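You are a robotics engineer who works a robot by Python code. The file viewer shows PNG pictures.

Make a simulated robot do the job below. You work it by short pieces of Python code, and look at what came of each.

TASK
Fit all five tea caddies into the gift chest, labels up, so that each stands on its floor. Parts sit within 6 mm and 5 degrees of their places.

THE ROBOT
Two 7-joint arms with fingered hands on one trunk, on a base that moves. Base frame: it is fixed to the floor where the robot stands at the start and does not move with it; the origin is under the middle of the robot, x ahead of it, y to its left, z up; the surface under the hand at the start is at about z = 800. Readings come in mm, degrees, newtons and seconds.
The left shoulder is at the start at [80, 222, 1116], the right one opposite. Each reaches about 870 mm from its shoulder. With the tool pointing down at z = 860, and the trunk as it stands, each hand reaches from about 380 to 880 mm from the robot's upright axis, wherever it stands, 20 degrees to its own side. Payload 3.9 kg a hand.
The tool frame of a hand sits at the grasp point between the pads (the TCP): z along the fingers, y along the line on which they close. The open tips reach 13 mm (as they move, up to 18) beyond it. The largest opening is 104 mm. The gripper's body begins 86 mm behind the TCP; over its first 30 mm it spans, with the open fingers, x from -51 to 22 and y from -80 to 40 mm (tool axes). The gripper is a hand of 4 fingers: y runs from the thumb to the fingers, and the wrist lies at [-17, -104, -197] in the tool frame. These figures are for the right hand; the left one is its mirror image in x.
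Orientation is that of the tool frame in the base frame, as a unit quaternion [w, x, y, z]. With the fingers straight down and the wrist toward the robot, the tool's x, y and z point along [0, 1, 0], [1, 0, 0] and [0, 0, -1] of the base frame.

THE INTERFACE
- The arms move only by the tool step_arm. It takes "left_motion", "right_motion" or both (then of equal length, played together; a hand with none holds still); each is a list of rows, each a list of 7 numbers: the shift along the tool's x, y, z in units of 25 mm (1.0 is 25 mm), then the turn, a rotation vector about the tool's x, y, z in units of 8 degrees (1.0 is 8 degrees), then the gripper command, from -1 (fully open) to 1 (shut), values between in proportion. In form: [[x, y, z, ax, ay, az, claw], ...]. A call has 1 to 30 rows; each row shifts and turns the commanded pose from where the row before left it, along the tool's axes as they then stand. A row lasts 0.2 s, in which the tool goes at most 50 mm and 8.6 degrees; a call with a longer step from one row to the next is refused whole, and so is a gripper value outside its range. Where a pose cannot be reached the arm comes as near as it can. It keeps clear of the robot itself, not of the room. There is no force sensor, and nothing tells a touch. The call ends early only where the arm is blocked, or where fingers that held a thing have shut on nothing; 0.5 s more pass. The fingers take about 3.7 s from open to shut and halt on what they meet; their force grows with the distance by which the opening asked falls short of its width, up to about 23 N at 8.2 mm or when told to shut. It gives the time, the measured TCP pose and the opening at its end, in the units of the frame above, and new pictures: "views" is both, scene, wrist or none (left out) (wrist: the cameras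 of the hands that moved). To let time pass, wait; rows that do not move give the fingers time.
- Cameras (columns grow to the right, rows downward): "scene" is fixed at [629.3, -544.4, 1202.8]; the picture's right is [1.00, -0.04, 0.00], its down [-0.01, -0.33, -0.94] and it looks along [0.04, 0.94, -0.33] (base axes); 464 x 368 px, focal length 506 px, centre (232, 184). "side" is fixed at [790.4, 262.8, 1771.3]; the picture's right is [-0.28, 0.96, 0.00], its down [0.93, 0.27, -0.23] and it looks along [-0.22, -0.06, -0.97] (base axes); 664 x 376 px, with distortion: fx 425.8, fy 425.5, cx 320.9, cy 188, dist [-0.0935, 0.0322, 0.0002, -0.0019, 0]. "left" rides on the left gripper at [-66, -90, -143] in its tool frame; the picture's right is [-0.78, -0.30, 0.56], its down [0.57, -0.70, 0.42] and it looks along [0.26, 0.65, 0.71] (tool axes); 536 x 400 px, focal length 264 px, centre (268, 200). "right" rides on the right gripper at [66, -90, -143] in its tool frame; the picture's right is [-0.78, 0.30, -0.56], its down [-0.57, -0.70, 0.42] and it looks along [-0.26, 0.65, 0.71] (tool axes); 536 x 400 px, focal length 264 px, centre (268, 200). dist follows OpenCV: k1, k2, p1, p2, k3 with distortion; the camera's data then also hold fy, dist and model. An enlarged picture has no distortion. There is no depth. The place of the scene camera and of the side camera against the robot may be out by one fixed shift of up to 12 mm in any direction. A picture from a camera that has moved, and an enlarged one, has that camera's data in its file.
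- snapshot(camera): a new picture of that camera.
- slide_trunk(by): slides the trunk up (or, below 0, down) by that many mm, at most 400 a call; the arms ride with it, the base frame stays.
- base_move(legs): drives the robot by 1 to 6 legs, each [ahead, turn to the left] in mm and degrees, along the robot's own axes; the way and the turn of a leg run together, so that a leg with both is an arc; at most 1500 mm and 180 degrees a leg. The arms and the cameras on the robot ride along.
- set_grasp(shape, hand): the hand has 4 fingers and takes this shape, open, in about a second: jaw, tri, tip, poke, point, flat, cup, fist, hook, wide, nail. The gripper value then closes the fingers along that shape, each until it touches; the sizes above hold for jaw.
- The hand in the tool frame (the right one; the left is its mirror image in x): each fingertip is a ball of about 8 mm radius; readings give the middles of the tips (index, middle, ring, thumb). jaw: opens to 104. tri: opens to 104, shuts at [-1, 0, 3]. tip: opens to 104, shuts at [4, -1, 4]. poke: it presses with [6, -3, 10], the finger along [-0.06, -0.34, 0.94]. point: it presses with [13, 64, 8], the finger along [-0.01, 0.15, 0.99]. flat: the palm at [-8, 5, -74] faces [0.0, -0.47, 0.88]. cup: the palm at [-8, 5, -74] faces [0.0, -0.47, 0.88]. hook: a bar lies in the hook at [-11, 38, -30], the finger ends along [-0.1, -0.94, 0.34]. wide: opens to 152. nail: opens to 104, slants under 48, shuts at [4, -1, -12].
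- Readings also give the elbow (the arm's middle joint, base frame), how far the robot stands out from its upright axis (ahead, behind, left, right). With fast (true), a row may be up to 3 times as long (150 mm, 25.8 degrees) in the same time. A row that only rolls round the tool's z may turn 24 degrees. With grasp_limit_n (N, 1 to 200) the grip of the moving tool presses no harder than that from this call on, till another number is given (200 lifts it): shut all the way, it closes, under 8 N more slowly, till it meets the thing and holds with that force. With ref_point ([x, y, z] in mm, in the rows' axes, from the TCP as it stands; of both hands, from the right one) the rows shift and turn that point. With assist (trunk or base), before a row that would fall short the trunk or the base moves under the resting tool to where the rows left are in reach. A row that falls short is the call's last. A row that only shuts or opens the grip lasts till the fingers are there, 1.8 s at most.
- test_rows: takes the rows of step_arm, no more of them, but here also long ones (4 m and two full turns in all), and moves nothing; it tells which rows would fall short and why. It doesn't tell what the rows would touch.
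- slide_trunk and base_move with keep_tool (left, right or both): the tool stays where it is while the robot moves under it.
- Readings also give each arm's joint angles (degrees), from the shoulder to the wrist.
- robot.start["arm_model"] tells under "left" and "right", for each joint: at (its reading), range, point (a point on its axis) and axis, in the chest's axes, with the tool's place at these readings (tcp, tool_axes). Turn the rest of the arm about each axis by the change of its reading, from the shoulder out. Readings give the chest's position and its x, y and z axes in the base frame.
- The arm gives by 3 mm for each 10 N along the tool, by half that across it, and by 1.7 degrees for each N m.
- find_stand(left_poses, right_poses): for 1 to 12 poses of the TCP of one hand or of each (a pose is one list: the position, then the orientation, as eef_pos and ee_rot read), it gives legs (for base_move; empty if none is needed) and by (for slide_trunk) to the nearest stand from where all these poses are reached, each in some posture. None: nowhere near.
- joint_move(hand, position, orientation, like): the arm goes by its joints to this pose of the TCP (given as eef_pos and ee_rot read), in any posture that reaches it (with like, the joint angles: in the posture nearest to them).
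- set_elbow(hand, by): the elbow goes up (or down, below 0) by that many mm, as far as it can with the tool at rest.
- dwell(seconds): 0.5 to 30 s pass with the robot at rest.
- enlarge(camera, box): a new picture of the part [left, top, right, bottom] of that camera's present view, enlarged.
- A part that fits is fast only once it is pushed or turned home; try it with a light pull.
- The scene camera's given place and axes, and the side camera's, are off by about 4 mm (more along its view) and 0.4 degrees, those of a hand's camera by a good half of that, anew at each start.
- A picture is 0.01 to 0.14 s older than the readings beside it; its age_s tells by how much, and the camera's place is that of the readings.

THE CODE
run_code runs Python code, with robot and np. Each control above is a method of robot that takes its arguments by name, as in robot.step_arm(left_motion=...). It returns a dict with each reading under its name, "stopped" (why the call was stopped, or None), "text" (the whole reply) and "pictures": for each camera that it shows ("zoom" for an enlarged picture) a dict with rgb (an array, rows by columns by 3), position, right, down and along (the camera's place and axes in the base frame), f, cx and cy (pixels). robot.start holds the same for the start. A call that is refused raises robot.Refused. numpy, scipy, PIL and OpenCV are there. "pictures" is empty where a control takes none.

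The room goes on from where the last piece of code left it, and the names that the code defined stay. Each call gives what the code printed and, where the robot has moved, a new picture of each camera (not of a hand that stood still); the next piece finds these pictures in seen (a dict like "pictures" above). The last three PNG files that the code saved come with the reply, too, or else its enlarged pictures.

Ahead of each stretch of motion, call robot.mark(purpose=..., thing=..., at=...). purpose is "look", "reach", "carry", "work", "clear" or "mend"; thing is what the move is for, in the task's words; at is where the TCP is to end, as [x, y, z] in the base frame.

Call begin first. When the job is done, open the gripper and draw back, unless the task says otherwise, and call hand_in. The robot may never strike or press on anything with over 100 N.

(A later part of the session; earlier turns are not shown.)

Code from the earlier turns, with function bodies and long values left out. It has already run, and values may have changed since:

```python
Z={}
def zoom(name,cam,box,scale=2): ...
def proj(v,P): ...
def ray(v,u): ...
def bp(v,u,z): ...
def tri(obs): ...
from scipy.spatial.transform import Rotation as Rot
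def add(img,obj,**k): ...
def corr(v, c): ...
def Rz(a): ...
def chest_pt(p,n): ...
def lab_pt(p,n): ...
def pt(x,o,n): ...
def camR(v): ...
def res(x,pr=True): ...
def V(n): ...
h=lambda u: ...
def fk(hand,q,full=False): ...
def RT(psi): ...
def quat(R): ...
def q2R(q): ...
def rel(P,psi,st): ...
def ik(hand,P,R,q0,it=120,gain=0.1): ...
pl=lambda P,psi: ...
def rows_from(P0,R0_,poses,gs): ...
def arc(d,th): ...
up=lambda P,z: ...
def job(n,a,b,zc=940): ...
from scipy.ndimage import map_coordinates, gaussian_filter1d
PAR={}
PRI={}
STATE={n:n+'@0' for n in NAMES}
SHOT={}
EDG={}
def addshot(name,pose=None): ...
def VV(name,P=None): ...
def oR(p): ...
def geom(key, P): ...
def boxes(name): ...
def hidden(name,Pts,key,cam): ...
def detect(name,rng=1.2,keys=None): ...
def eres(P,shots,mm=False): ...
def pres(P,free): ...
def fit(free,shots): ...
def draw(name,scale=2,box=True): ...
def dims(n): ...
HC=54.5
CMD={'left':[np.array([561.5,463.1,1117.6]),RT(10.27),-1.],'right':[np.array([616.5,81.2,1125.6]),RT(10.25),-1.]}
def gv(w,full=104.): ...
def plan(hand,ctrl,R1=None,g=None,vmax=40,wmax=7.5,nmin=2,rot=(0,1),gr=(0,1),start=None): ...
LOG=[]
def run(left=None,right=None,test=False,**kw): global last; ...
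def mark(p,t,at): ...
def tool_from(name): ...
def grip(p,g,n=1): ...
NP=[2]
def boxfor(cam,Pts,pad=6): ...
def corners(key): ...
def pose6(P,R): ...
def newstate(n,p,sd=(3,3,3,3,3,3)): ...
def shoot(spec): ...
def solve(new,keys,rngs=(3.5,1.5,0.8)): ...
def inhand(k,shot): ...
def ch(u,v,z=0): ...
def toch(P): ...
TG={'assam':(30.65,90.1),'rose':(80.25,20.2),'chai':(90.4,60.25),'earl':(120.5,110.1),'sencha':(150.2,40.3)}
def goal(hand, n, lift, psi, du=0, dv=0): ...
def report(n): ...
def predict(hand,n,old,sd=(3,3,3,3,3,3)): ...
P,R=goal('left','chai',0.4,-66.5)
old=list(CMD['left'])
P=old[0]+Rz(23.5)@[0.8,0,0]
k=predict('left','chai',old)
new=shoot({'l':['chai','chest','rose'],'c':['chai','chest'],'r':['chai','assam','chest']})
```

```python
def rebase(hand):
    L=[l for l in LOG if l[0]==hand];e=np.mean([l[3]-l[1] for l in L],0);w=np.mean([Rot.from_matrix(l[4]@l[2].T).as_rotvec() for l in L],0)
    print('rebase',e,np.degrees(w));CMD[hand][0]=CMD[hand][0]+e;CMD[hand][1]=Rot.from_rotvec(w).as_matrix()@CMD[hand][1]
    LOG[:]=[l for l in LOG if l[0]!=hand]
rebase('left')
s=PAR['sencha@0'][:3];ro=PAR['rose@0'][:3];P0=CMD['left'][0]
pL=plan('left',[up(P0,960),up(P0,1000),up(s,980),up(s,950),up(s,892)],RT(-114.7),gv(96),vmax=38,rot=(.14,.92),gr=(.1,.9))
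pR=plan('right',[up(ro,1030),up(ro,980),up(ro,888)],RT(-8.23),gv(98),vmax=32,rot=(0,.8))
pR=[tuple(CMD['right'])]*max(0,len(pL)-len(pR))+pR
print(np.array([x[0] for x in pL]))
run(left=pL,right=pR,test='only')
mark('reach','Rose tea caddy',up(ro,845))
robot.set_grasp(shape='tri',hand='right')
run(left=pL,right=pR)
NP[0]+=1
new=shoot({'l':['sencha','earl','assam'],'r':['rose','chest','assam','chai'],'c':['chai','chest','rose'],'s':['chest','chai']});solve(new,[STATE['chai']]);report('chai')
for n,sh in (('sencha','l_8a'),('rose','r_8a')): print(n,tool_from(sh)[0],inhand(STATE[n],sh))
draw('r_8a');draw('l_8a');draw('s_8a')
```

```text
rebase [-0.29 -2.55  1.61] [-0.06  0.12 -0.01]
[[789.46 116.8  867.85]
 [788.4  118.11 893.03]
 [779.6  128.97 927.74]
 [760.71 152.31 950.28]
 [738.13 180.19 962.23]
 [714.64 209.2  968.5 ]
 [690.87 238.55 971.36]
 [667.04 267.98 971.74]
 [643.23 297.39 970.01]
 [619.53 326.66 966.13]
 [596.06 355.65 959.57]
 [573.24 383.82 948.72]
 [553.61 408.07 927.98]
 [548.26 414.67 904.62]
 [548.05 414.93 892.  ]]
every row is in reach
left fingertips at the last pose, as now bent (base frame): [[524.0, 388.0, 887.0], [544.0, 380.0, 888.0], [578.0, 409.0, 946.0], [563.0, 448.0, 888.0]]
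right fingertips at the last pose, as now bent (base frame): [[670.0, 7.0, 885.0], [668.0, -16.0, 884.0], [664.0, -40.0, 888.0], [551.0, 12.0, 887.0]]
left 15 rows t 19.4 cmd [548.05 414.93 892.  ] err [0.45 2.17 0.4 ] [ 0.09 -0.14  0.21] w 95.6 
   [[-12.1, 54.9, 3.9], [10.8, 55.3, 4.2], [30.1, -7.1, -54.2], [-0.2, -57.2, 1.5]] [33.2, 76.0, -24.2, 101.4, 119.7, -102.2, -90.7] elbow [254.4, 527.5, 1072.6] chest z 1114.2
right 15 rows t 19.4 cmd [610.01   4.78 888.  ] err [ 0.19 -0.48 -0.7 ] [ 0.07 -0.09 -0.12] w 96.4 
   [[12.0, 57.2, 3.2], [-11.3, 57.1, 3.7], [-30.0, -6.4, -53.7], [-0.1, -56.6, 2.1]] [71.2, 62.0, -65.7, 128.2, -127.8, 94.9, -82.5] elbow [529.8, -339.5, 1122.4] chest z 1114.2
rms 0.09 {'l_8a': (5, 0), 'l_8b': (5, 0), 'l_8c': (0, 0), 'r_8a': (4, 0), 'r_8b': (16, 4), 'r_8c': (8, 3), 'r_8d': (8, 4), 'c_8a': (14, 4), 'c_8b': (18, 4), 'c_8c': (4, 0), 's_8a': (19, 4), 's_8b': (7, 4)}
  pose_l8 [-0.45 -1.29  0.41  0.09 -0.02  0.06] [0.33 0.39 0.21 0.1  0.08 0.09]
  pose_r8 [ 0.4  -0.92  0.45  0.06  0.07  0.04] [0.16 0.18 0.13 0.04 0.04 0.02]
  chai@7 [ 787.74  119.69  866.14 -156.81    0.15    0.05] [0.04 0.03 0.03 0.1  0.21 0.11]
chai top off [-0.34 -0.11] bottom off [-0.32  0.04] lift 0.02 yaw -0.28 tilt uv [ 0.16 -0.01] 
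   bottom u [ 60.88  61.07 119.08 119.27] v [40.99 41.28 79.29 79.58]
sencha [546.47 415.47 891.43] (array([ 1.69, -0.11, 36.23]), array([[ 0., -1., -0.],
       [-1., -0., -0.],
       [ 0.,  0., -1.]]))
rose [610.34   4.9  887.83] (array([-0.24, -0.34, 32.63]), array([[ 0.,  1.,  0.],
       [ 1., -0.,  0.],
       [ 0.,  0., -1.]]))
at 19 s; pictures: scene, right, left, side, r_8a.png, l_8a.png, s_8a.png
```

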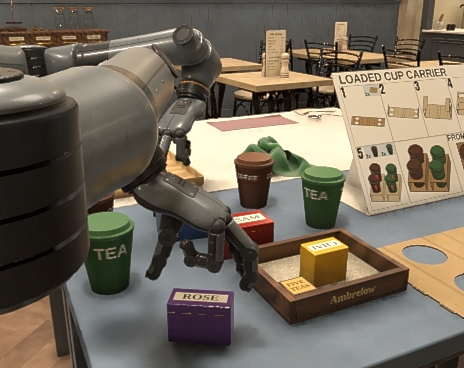

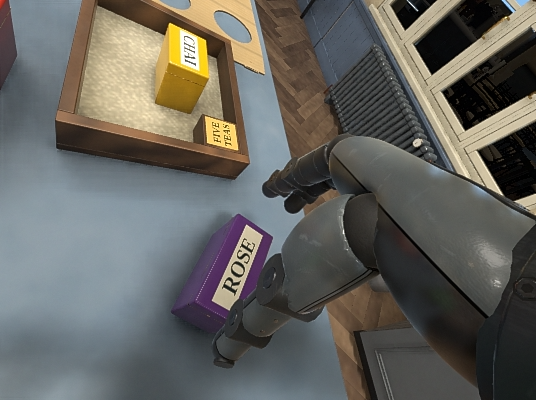

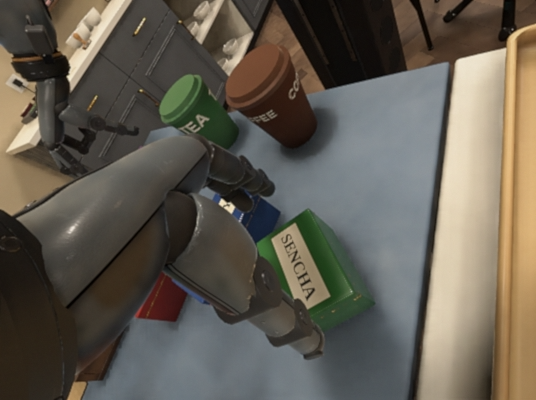

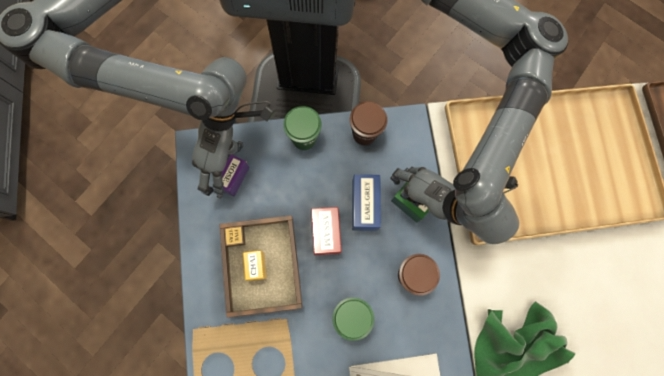

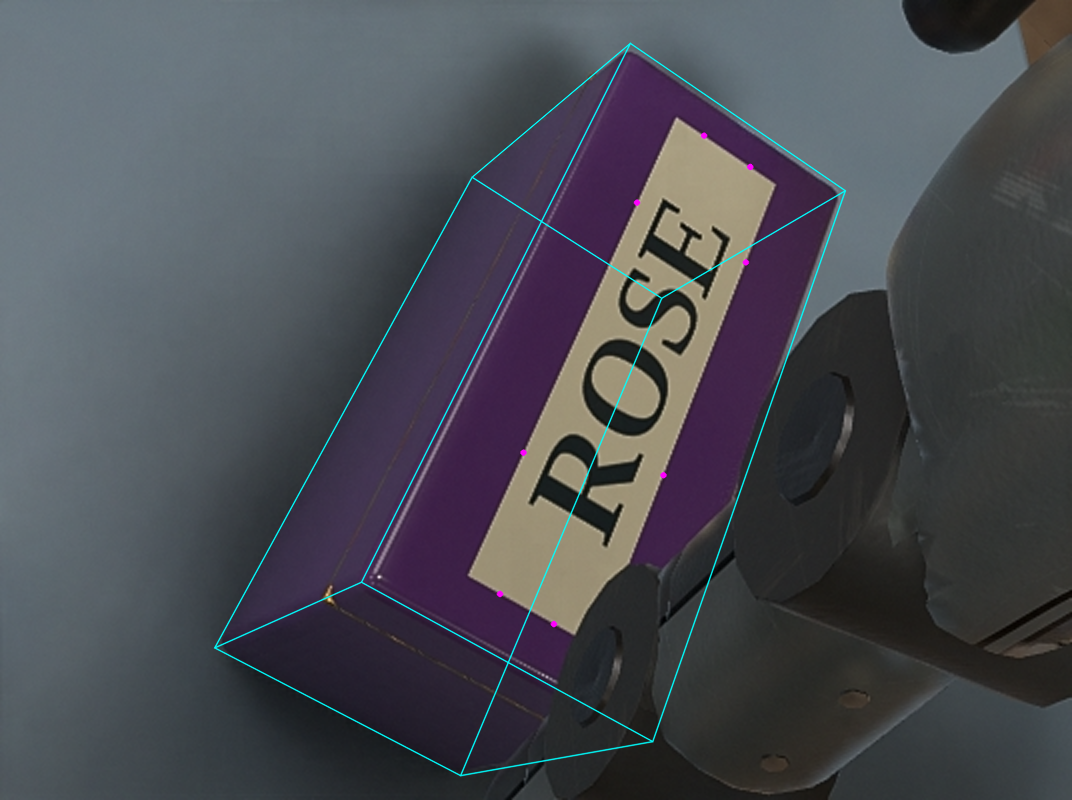

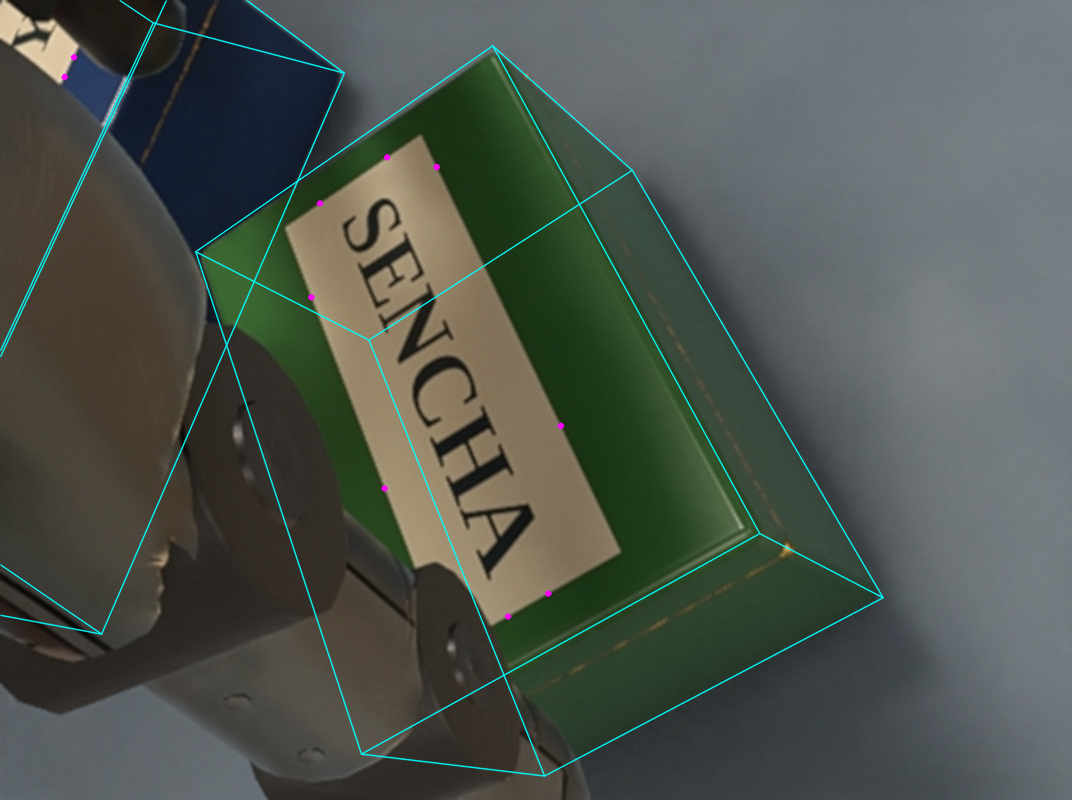

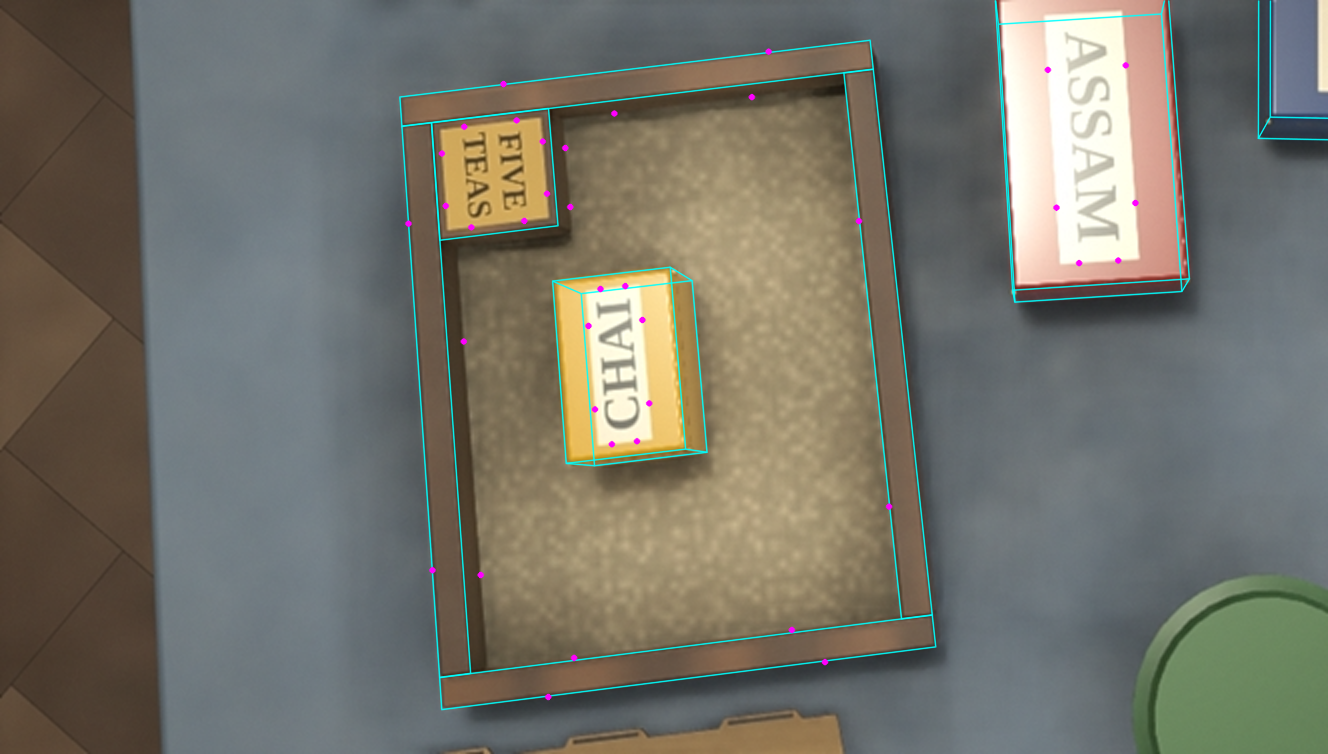

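```python
tgt=up(CMD['right'][0],845.2)+CMD['right'][1]@[0,1.0,0]
run(right=grip(plan('right',[tgt],vmax=16),1.0),grasp_limit_n=15)
NP[0]+=1;k=newstate('rose',PAR['rose@0'])
new=shoot({'r':['rose','chest','chai'],'c':['rose'],'s':['rose']});solve(new,[k])
print(inhand(k,new[0]))
draw('r_9a');draw('c_9a')
```

```text
right 5 rows t 22.6 cmd [611.     4.64 845.2 ] err [-0.1  -0.84  0.7 ] [ 0.06 -0.25 -0.12] w 79.7 
   [[10.4, 41.8, 4.5], [-10.8, 41.2, 3.6], [-30.2, -7.3, -59.1], [-0.4, -49.3, 3.7]] [68.1, 60.0, -69.8, 126.9, -133.8, 92.3, -80.6] elbow [527.8, -335.0, 1106.4] chest z 1114.1
rms 0.04 {'r_9a': (1, 1), 'r_9b': (15, 0), 'r_9c': (8, 0), 'c_9a': (3, 3), 's_9a': (1, 1)}
  pose_r9 [ 0.57 -0.56  0.71 -0.07  0.03 -0.07] [0.17 0.17 0.19 0.04 0.04 0.03]
  rose@9 [607.54   5.23 855.73  -9.03   0.24   0.74] [0.08 0.06 0.06 0.14 0.33 0.16]
(array([-0.75, -4.12, -8.32]), array([[-0.01,  1.  , -0.  ],
       [ 1.  ,  0.01,  0.01],
       [ 0.01, -0.  , -1.  ]]))
at 23 s; pictures: scene, right, side, r_9a.png, c_9a.png
```

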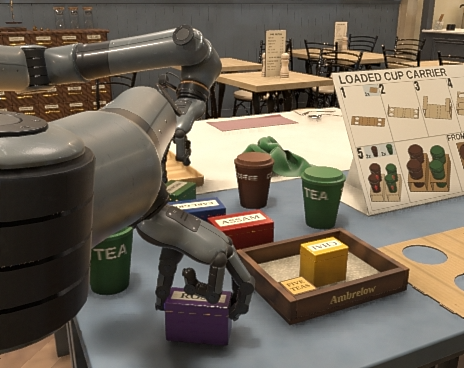

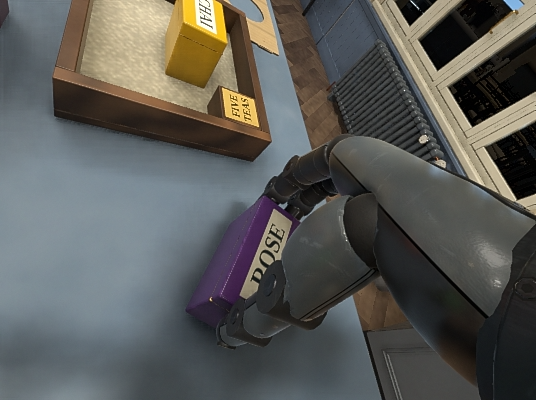

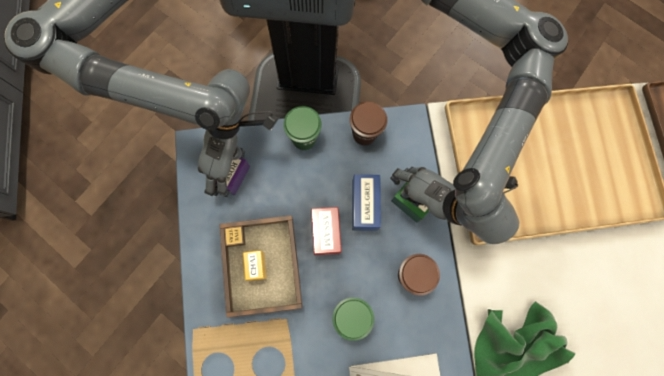

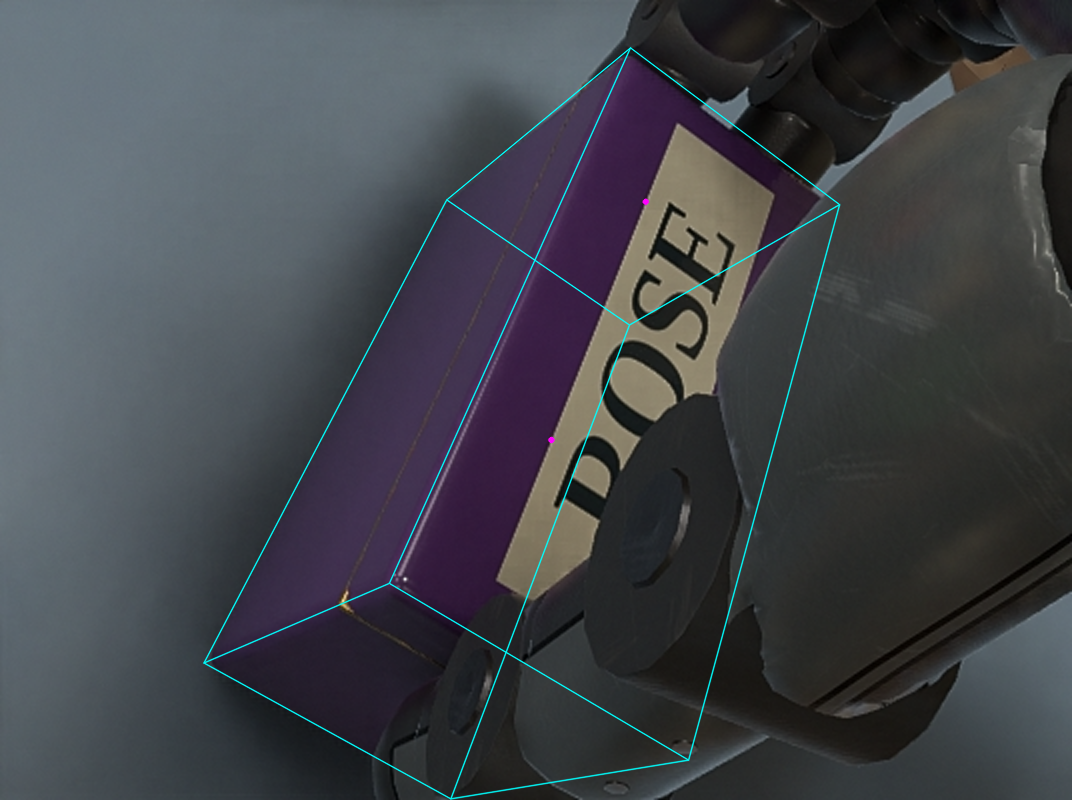

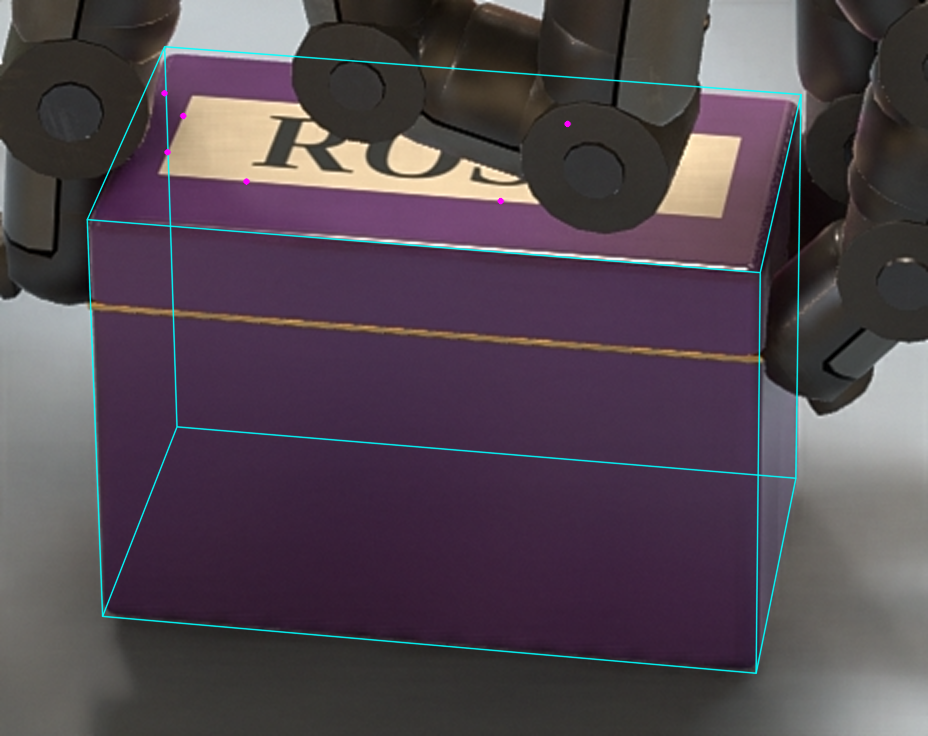

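```python
import inspect
def detect(name,rng=1.2,keys=None):
    v=VV(name);im=Z[name]['rgb'].astype(float);Hh,Ww=im.shape[:2];out=[]
    for key in keys or (list(SHOT[name]['state'].values())+['chest']):
        G=geom(key,PAR)
        for e in range(len(G)):
            g=e//4;e2=g*4+(e+1)%4;A,B=G[e],G[e2];ln=np.linalg.norm(B-A);inn=np.cross([0,0,1],(B-A)/ln)
            camin=(v['position']-A)@inn>0;kind='lab';sg=1
            if key=='chest':
                if g==0:
                    if not camin: continue
                    kind='out'
                if g==1:
                    if camin: continue
                    kind='floor'
                if g==2:
                    if not camin: continue
                    kind='floor'
                if g==3: kind='gold'
                if g>=4:
                    if e%4 in (0,3) or (camin!=(g==4)): continue
                    kind='floor';sg=-1
            s=np.arange(1.5,ln-1.5,0.6)/ln;Pts=A+np.outer(s,B-A)
            if ((Pts-v['position'])@v['along']).min()<30: continue
            U=proj(v,Pts);tt=U[-1]-U[0];tt/=np.linalg.norm(tt);nn=np.array([-tt[1],tt[0]])
            if (proj(v,Pts[0]+inn)[0]-U[0])@nn*sg<0: nn=-nn
            sc=v['f']/((Pts.mean(0)-v['position'])@v['along']);K=max(rng*sc,2.0)
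            ok=~hidden(name,Pts,key,v['position'])&(U>K+6).all(1)&(U[:,0]<Ww-K-6)&(U[:,1]<Hh-K-6)
            if ok.sum()<10: continue
            U=U[ok];o=np.arange(-K-4,K+4.01,0.25);Q=U[:,None,:]+o[None,:,None]*nn
            pr=np.stack([map_coordinates(im[...,c],[Q[...,1]-.5,Q[...,0]-.5],order=1) for c in range(3)],-1)
            if kind=='lab': f=pr.min(-1)*.5+pr.mean(-1)*.5
            elif kind=='out': f=(pr[...,0]*.6-pr[...,2])
            else: f=pr[...,:2].mean(-1)
            d=gaussian_filter1d(f,3.5,axis=1,order=1)*4;d2=np.where(np.abs(o)<=K,d,-9)
            j=d2.argmax(1);ii=np.arange(len(U));den=d[ii,j-1]-2*d[ii,j]+d[ii,j+1]
            off=o[j]+0.25*np.clip(0.5*(d[ii,j-1]-d[ii,j+1])/np.minimum(den,-1e-9),-1,1)
            cin=pr[ii,np.minimum(j+11,len(o)-1)];cout=pr[ii,np.maximum(j-11,0)]
            ok=(d[ii,j]>4)&(np.abs(off)<K-.3)
            sat=(cout.max(1)-cout.min(1))/(cout.max(1)+1)
            wood=lambda c:(c[:,0]>1.15*c[:,1])&(c[:,0]>1.3*c[:,2])
            if kind=='lab':
                r_,g_,b_=cout.T
                hue={'a':r_>1.2*g_,'e':b_>1.1*r_,'s':g_>1.05*r_,'c':g_>1.3*b_,'r':b_>1.1*g_}[key[0]]
                ok&=(cin.min(1)>45)&(cin[:,0]>=.97*cin[:,1])&(cin[:,1]>=.97*cin[:,2])&hue&(cout.max(1)>20)
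            if kind=='floor': ok&=wood(cout)&(cin[:,1]>65)&(cin[:,0]<1.3*cin[:,1])&(cin[:,0]>1.1*cin[:,2])
            if kind=='gold': ok&=wood(cout)&(cin[:,0]>80)&(cin[:,0]>1.5*cin[:,2])
            if kind=='out': ok&=wood(cin)&(cout[:,2]>0.93*cout[:,0])&(cout[:,2]>55)
            if ok.sum()<10: continue
            x=(U@tt)[ok];y=off[ok];Uo=U[ok];best=None
            for _ in range(40):
                a,b=np.random.choice(len(x),2,replace=False)
                if abs(x[a]-x[b])<3: continue
                m=(y[a]-y[b])/(x[a]-x[b])
                if abs(m)>0.15: continue
                inl=np.abs(y-y[a]-m*(x-x[a]))<0.6
                if best is None or inl.sum()>best.sum(): best=inl
            if best is None or best.sum()<10: continue
            c=np.polyfit(x[best],y[best],1);xm=x[best].mean();xs=x[best].std()
            pts=np.array([Uo[0]+tt*(xx-x[0])+nn*np.polyval(c,xx) for xx in (xm-xs,xm+xs)])
            sig=np.hypot(0.25*np.sqrt(max(1,30/best.sum())),(0.06 if kind in('lab','gold') else 0.18)*sc)
            out.append((key,e,e2,pts,sig,sc))
    EDG[name]=out;return len(out)
solve(new,[k])
old=list(CMD['right']);P,R=goal('right','rose',33,23.5,du=1,dv=-2);P0=old[0]
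pth=plan('right',[up(P0,925),up(P0,945),up(P,945),up(P,930),P],R,vmax=30,rot=(.1,.7))
print(np.array([toch(x[0]) for x in pth]))
mark('carry','Rose tea caddy',P-[0,0,33])
run(right=pth,test=True)
k=predict('right','rose',old)
new=shoot({'r':['rose','chest','chai','assam'],'c':['rose','chest'],'s':['chest']});solve(new,[k]);report('rose')
print(inhand(k,new[0]))
for n in ['r_10b','c_10b','s_10a']: draw(n)
```

```text
rms 0.04 {'r_9a': (3, 3), 'r_9b': (15, 0), 'r_9c': (9, 0), 'c_9a': (4, 4), 's_9a': (1, 1)}
  pose_r9 [ 0.57 -0.58  0.71 -0.07  0.03 -0.07] [0.17 0.16 0.18 0.04 0.04 0.02]
  rose@9 [607.53   5.24 855.72  -9.02   0.25   0.75] [0.04 0.06 0.05 0.11 0.28 0.12]
[[-117.85   25.02  854.74]
 [-116.93   24.99  873.78]
 [-108.38   24.7   900.8 ]
 [ -87.04   23.97  919.34]
 [ -60.16   23.06  928.88]
 [ -31.96   22.1   933.5 ]
 [  -3.42   21.13  935.  ]
 [  25.13   20.16  933.78]
 [  53.27   19.2   928.94]
 [  78.2    18.35  915.73]
 [  84.7    18.13  898.19]
 [  84.92   18.12  888.65]]
right 12 rows t 25.7 cmd [799.76  79.1  888.65] err [-0.76 -1.2  -2.45] [-0.24 -0.15 -0.03] w 80.0 
   [[11.5, 42.1, 4.3], [-10.8, 41.2, 3.6], [-30.1, -4.4, -64.2], [0.5, -50.0, 3.5]] [73.4, 50.0, -65.8, 84.4, -117.8, 60.1, -139.5] elbow [552.6, -283.8, 1108.1] chest z 1114.1
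rms 0.10 {'r_10a': (11, 3), 'r_10b': (19, 3), 'r_10c': (6, 1), 'r_10d': (11, 3), 'c_10a': (12, 3), 'c_10b': (17, 3), 's_10a': (18, 1)}
  pose_r10 [-0.29 -0.67 -0.05  0.    0.03 -0.01] [0.16 0.15 0.08 0.04 0.05 0.03]
  rose@10 [795.39  77.05 896.77  23.54  -0.47  -0.43] [0.1  0.06 0.04 0.1  0.23 0.15]
rose top off [-0.16 -2.22] bottom off [ 0.05 -2.79] lift 30.64 yaw 0.06 tilt uv [-0.6  -0.21] 
   bottom u [ 41.18  41.21 119.38 119.41] v [-1.78 -1.7  36.52 36.6 ]
(array([-0.82, -4.51, -7.95]), array([[-0.01,  1.  ,  0.  ],
       [ 1.  ,  0.01,  0.01],
       [ 0.01,  0.  , -1.  ]]))
at 26 s; pictures: scene, right, side, r_10b.png, c_10b.png, s_10a.png
```

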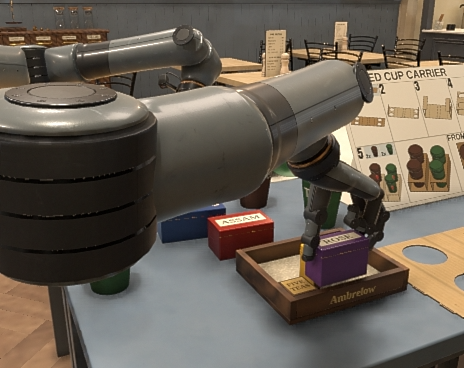

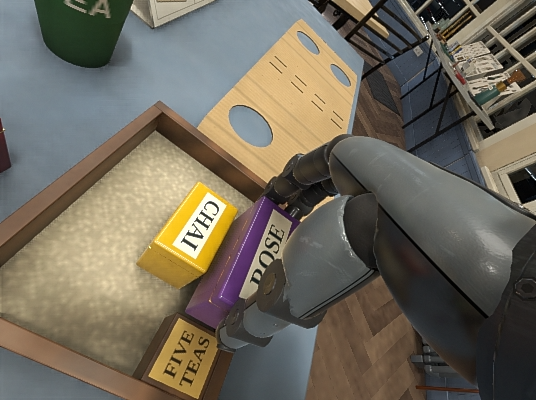

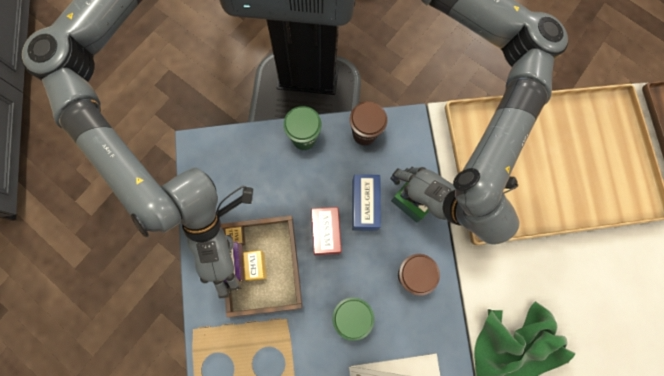

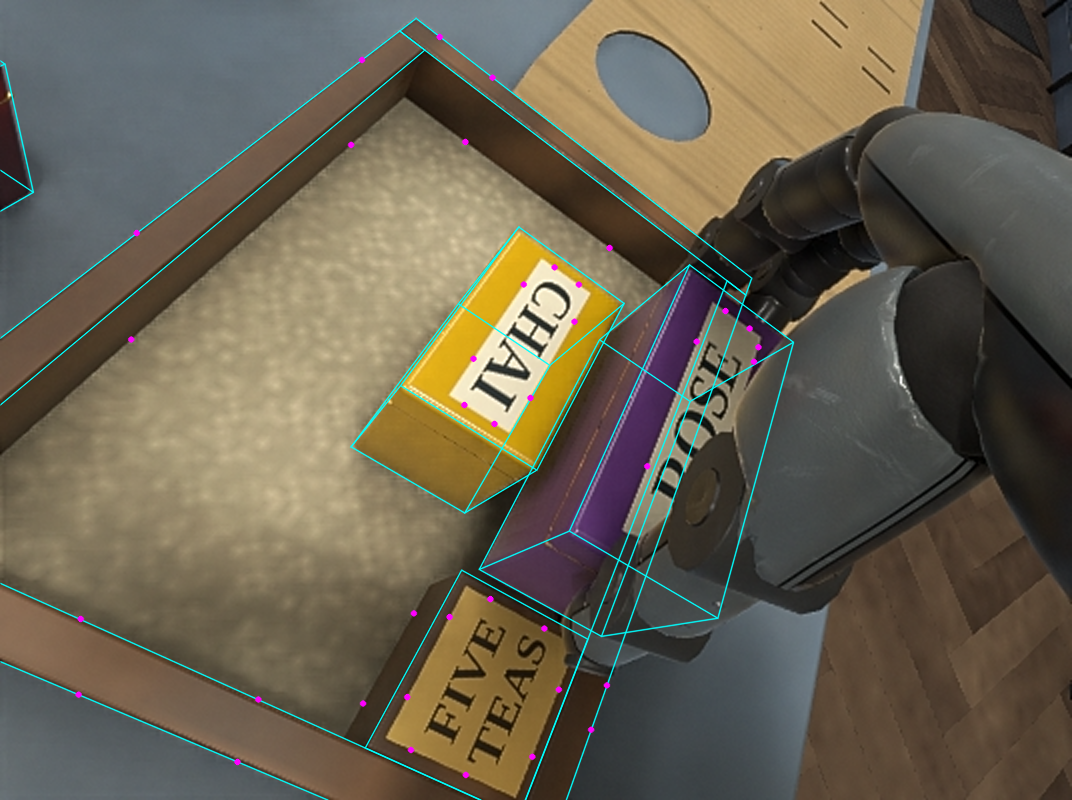

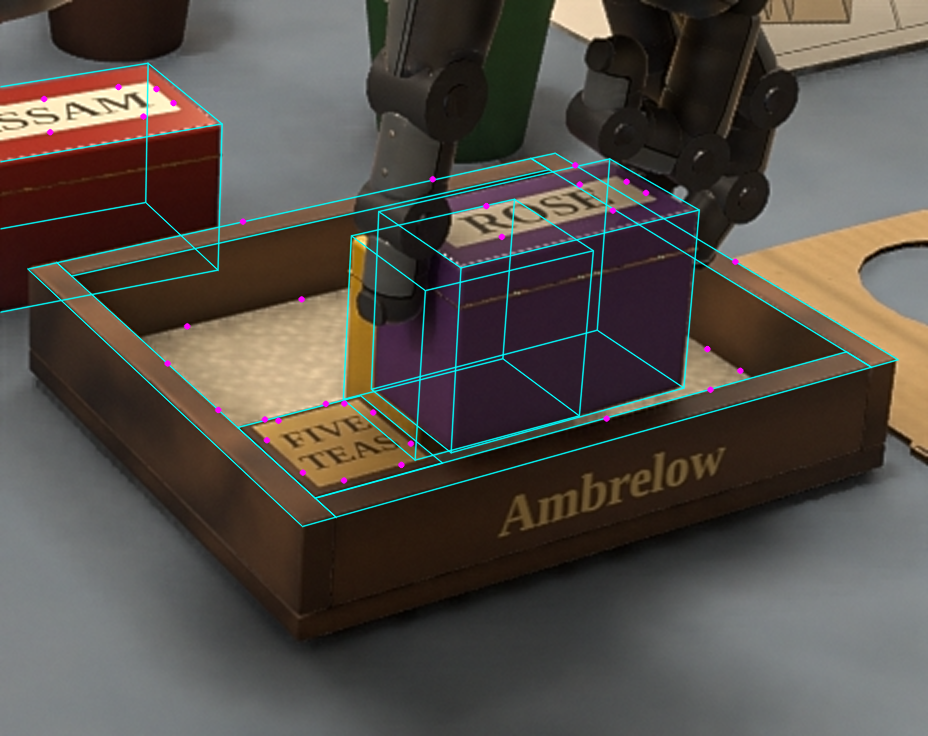

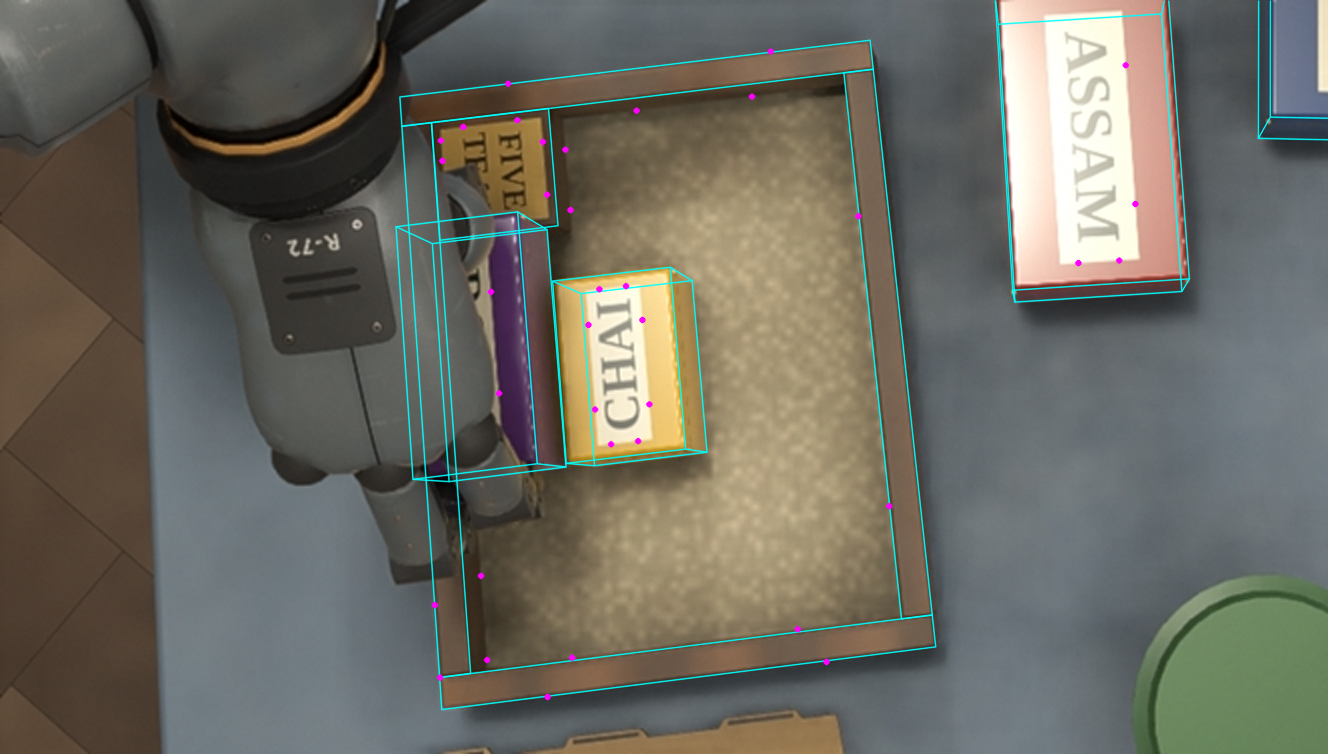

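```python
TG['rose']=(80.3,20.35)
def lower(hand,n,psi,lifts,**kw):
    old=list(CMD[hand]);run(**{hand:[(*goal(hand,n,l,psi,**kw),old[2]) for l in lifts]});return predict(hand,n,old)
k=lower('right','rose',23.5,[30.5,29,25,18,10,5,3])
SP={'r':['rose','chest','chai','assam'],'c':['rose','chest'],'s':['chest']}
new=shoot(SP);solve(new,[k]);report('rose');print(inhand(k,new[0]))
for n in ['r_11b','c_11a']: draw(n)
```

```text
right 7 rows t 27.3 cmd [798.95  81.42 861.  ] err [-0.05 -1.22 -1.  ] [-0.18  0.03 -0.13] w 79.9 
   [[11.5, 42.1, 4.3], [-10.8, 41.2, 3.6], [-29.6, -4.9, -64.6], [0.5, -50.0, 3.5]] [71.4, 48.6, -67.0, 83.1, -119.3, 57.4, -138.8] elbow [551.7, -281.4, 1096.9] chest z 1114.1
rms 0.09 {'r_11a': (9, 3), 'r_11b': (19, 3), 'r_11c': (7, 2), 'r_11d': (11, 3), 'c_11a': (13, 3), 'c_11b': (20, 3), 's_11a': (17, 1)}
  pose_r11 [-0.84 -0.5  -0.14 -0.06  0.1  -0.02] [0.14 0.13 0.08 0.04 0.05 0.03]
  rose@11 [795.24  78.89 868.71  23.41   0.61   0.54] [0.1  0.05 0.04 0.1  0.24 0.15]
rose top off [ 0.39 -0.62] bottom off [0.14 0.12] lift 2.59 yaw -0.06 tilt uv [0.77 0.26] 
   bottom u [ 41.32  41.37 119.52 119.57] v [ 1.27  1.36 39.57 39.66]
(array([-0.89, -4.6 , -7.94]), array([[-0.01,  1.  , -0.01],
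       [ 1.  ,  0.01,  0.01],
       [ 0.01, -0.01, -1.  ]]))
at 27 s; pictures: scene, right, side, r_11b.png, c_11a.png
```

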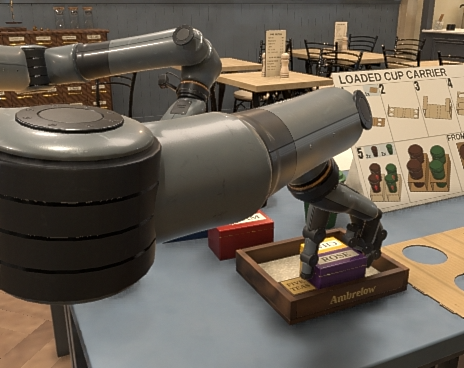

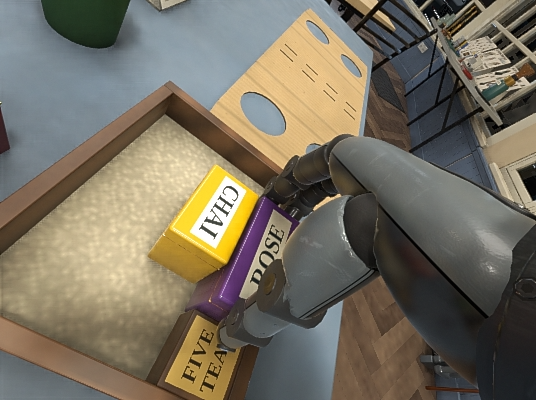

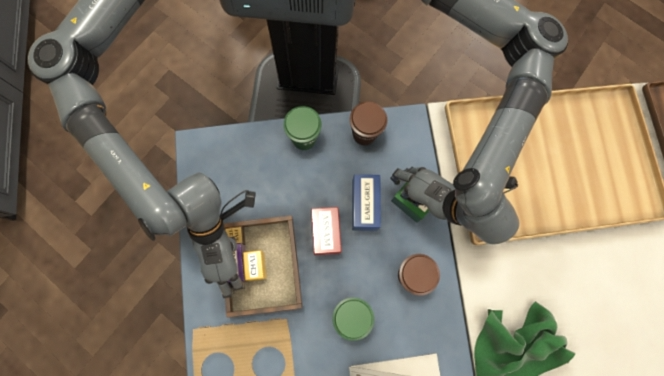

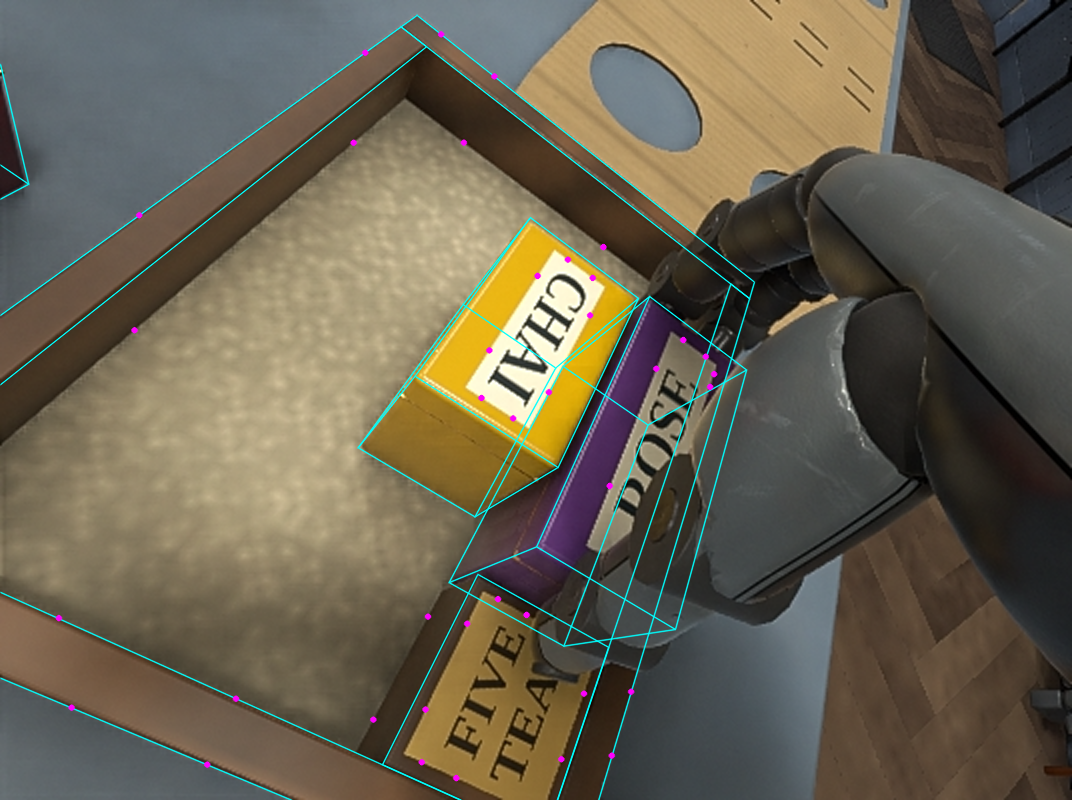

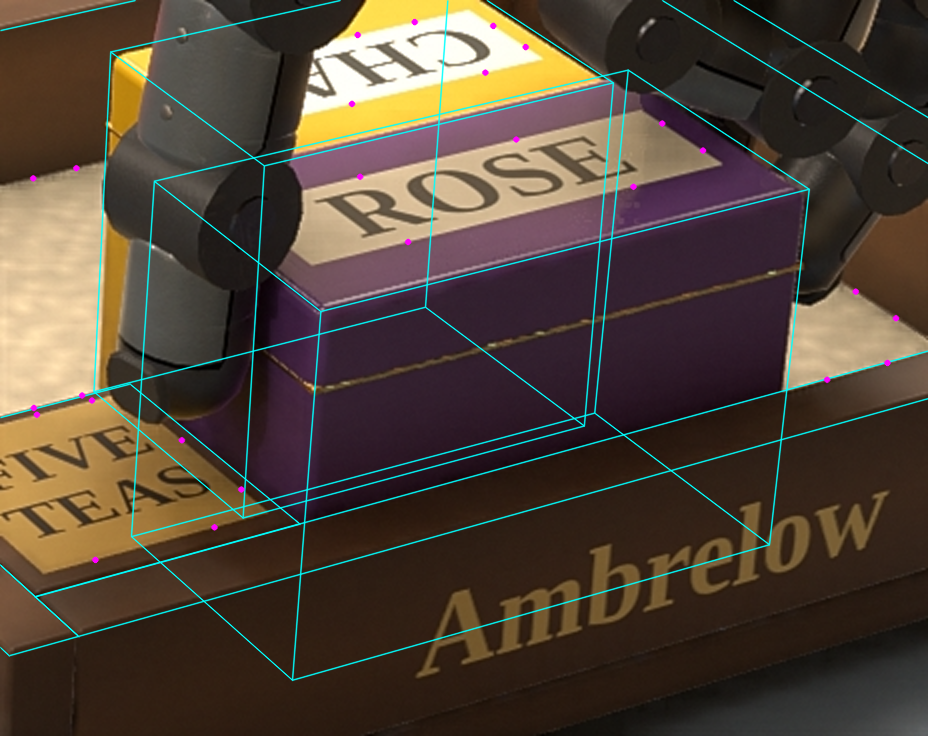

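```python
old=list(CMD['right']);P=old[0]+Rz(23.5)@[-0.4,0,-2.7]
run(right=[(P,old[1],1.0),(P,old[1],1.0),(P,old[1],gv(95))])
k=predict('right','rose',old)
def seat(k): 
    p=PAR[k];p[2]=PAR['chest'][7]+HC;p[4:]=0;PRI[k]=(p.copy(),np.array([3,3,1,3,.3,.3]))
seat(k)
new=shoot(SP);solve(new,[k]);report('rose');print(inhand(k,new[0]))
for n in ['c_12a']: draw(n)
```

```text
right 3 rows t 29.2 cmd [798.58  81.26 858.3 ] err [ 0.12 -1.46 -0.8 ] [-0.18  0.03 -0.13] w 98.7 
   [[12.4, 53.0, 5.8], [-10.9, 55.0, 3.9], [-30.1, -7.3, -54.1], [0.4, -56.7, 2.6]] [71.2, 48.7, -67.1, 83.3, -119.5, 57.2, -138.7] elbow [551.4, -281.9, 1095.0] chest z 1114.1
rms 0.09 {'r_12a': (11, 4), 'r_12b': (20, 4), 'r_12c': (8, 3), 'r_12d': (12, 3), 'c_12a': (11, 2), 'c_12b': (19, 3), 's_12a': (17, 1)}
  pose_r12 [ 0.5  -0.74 -0.79 -0.11  0.13 -0.07] [0.13 0.13 0.07 0.04 0.04 0.03]
  rose@12 [794.39  78.51 866.13  23.67   0.07  -0.03] [0.06 0.04 0.04 0.09 0.18 0.1 ]
rose top off [-0.54 -0.62] bottom off [-0.49 -0.57] lift 0.01 yaw 0.19 tilt uv [ 0.05 -0.05] 
   bottom u [ 40.65  40.78 118.85 118.98] v [ 0.5   0.76 38.8  39.06]
(array([-0.44, -4.66, -7.2 ]), array([[-0.01,  1.  ,  0.  ],
       [ 1.  ,  0.01,  0.01],
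       [ 0.01,  0.  , -1.  ]]))
at 29 s; pictures: scene, right, side, c_12a.png
```

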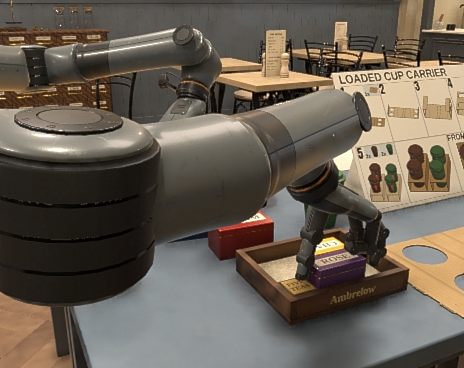

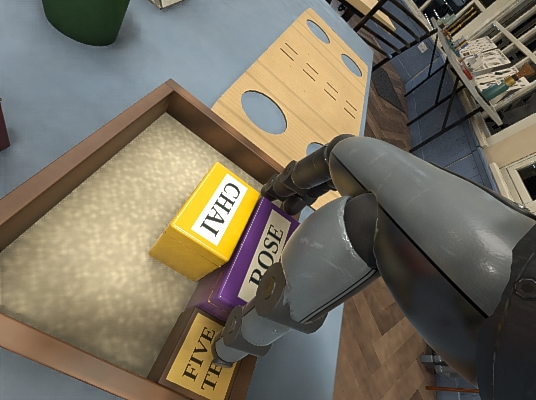

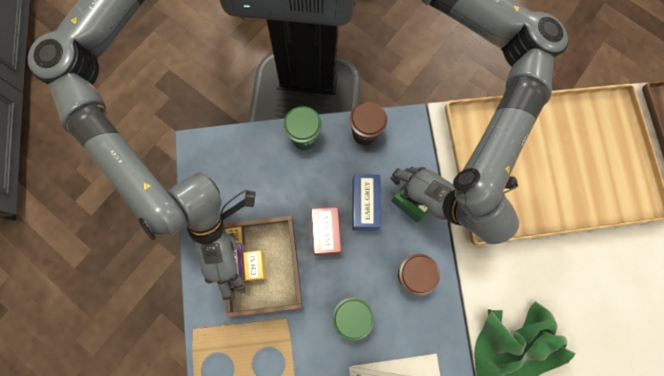

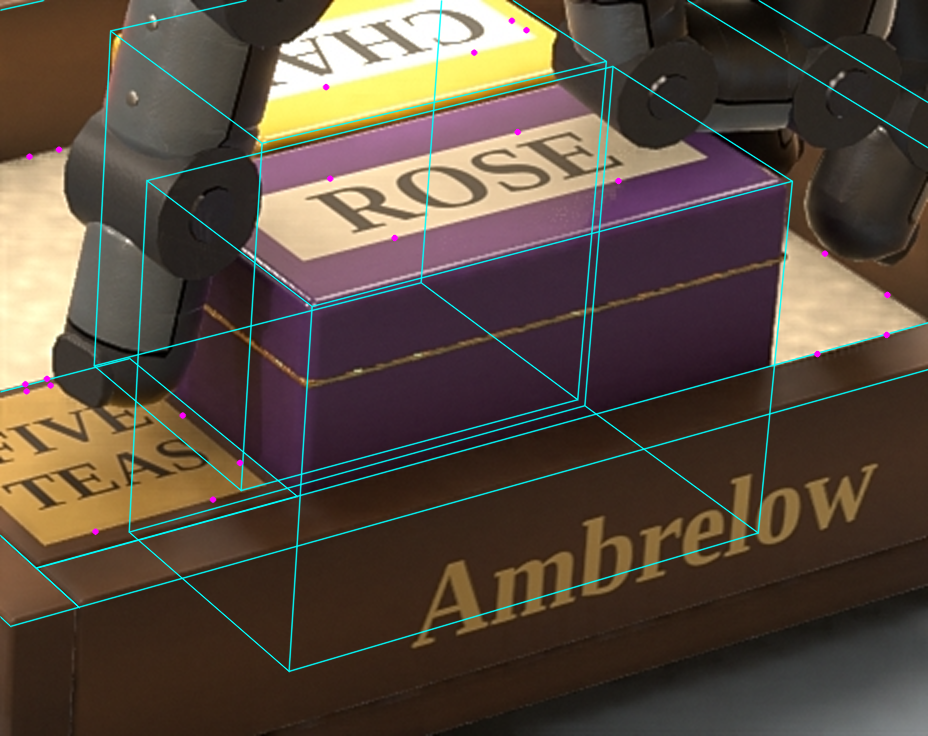

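```python
P0=CMD['right'][0];W=np.array([635,40,1000.])
pR=plan('right',[up(P0,930),up(P0,990),W],RT(15.4),-1,vmax=36,rot=(.2,1),gr=(.1,.6))
tgt=up(CMD['left'][0],845.5)+CMD['left'][1]@[0.7,2.5,0]
pL=plan('left',[tgt],vmax=12);pL=[tuple(CMD['left'])]*(len(pR)-len(pL))+pL
print(np.array([x[0] for x in pR]))
mark('reach','Sencha tea caddy',tgt)
run(left=grip(pL,1.0),right=pR,test=True,grasp_limit_n=15)
NP[0]+=1;k=newstate('sencha',PAR['sencha@0'])
new=shoot({'l':['sencha'],'r':['chest','rose','chai','assam','sencha'],'c':['sencha','rose'],'s':['sencha','chest']});solve(new,[k,STATE['rose']]);report('rose')
print(inhand(k,new[0]))
draw('l_13a');draw('c_13a');draw('s_13b')
```

```text
[[ 798.56   81.25  869.03]
 [ 797.98   81.11  890.48]
 [ 793.24   79.91  922.23]
 [ 779.31   76.4   950.8 ]
 [ 755.68   70.44  971.56]
 [ 727.19   63.25  984.55]
 [ 696.96   55.63  992.49]
 [ 666.1    47.84  997.28]
 [ 645.38   42.62  999.28]
 [ 635.     40.   1000.  ]]
left 11 rows t 33.0 cmd [547.64 412.37 845.5 ] err [-0.74  0.23 -1.4 ] [ 0.09 -0.14  0.21] w 74.4 
   [[-10.7, 46.0, 4.4], [10.9, 46.0, 3.7], [30.6, -6.6, -58.4], [0.1, -43.6, 2.7]] [30.2, 72.9, -26.7, 100.9, 115.0, -98.7, -93.2] elbow [253.9, 523.3, 1054.5] chest z 1114.1
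right 11 rows t 33.0 cmd [ 635.   40. 1000.] err [ 0.7 -1.1  0.1] [-0.18  0.14 -0.03] w 98.9 
   [[12.2, 59.3, 2.6], [-11.3, 60.0, 4.1], [-30.1, -7.3, -54.1], [-0.2, -59.9, 0.8]] [81.3, 67.2, -58.3, 120.7, -110.0, 83.3, -113.2] elbow [516.2, -346.4, 1172.6] chest z 1114.1
rms 0.08 {'l_13a': (3, 3), 'r_13a': (22, 4), 'r_13b': (15, 4), 'r_13c': (9, 4), 'r_13d': (7, 0), 'c_13a': (4, 1), 'c_13b': (17, 4), 's_13a': (3, 0), 's_13b': (21, 4)}
  pose_l13 [ 0.03  0.12 -0.17 -0.    0.    0.  ] [0.77 0.7  0.7  0.11 0.12 0.12]
  pose_r13 [ 0.17 -1.39  0.65  0.04 -0.03 -0.07] [0.29 0.24 0.13 0.04 0.05 0.02]
  sencha@13 [546.47 412.6  855.01  65.55   0.01  -0.05] [0.75 0.84 0.52 0.25 0.46 0.79]
  rose@12 [794.41  78.52 866.13  23.71   0.13  -0.03] [0.05 0.04 0.04 0.09 0.18 0.1 ]
rose top off [-0.52 -0.63] bottom off [-0.44 -0.52] lift 0.01 yaw 0.23 tilt uv [ 0.11 -0.08] 
   bottom u [ 40.68  40.83 118.88 119.03] v [ 0.52  0.84 38.82 39.14]
(array([ -0.11,  -0.13, -11.31]), array([[-0., -1., -0.],
       [-1.,  0., -0.],
       [ 0.,  0., -1.]]))
at 33 s; pictures: scene, right, left, side, l_13a.png, c_13a.png, s_13b.png
```

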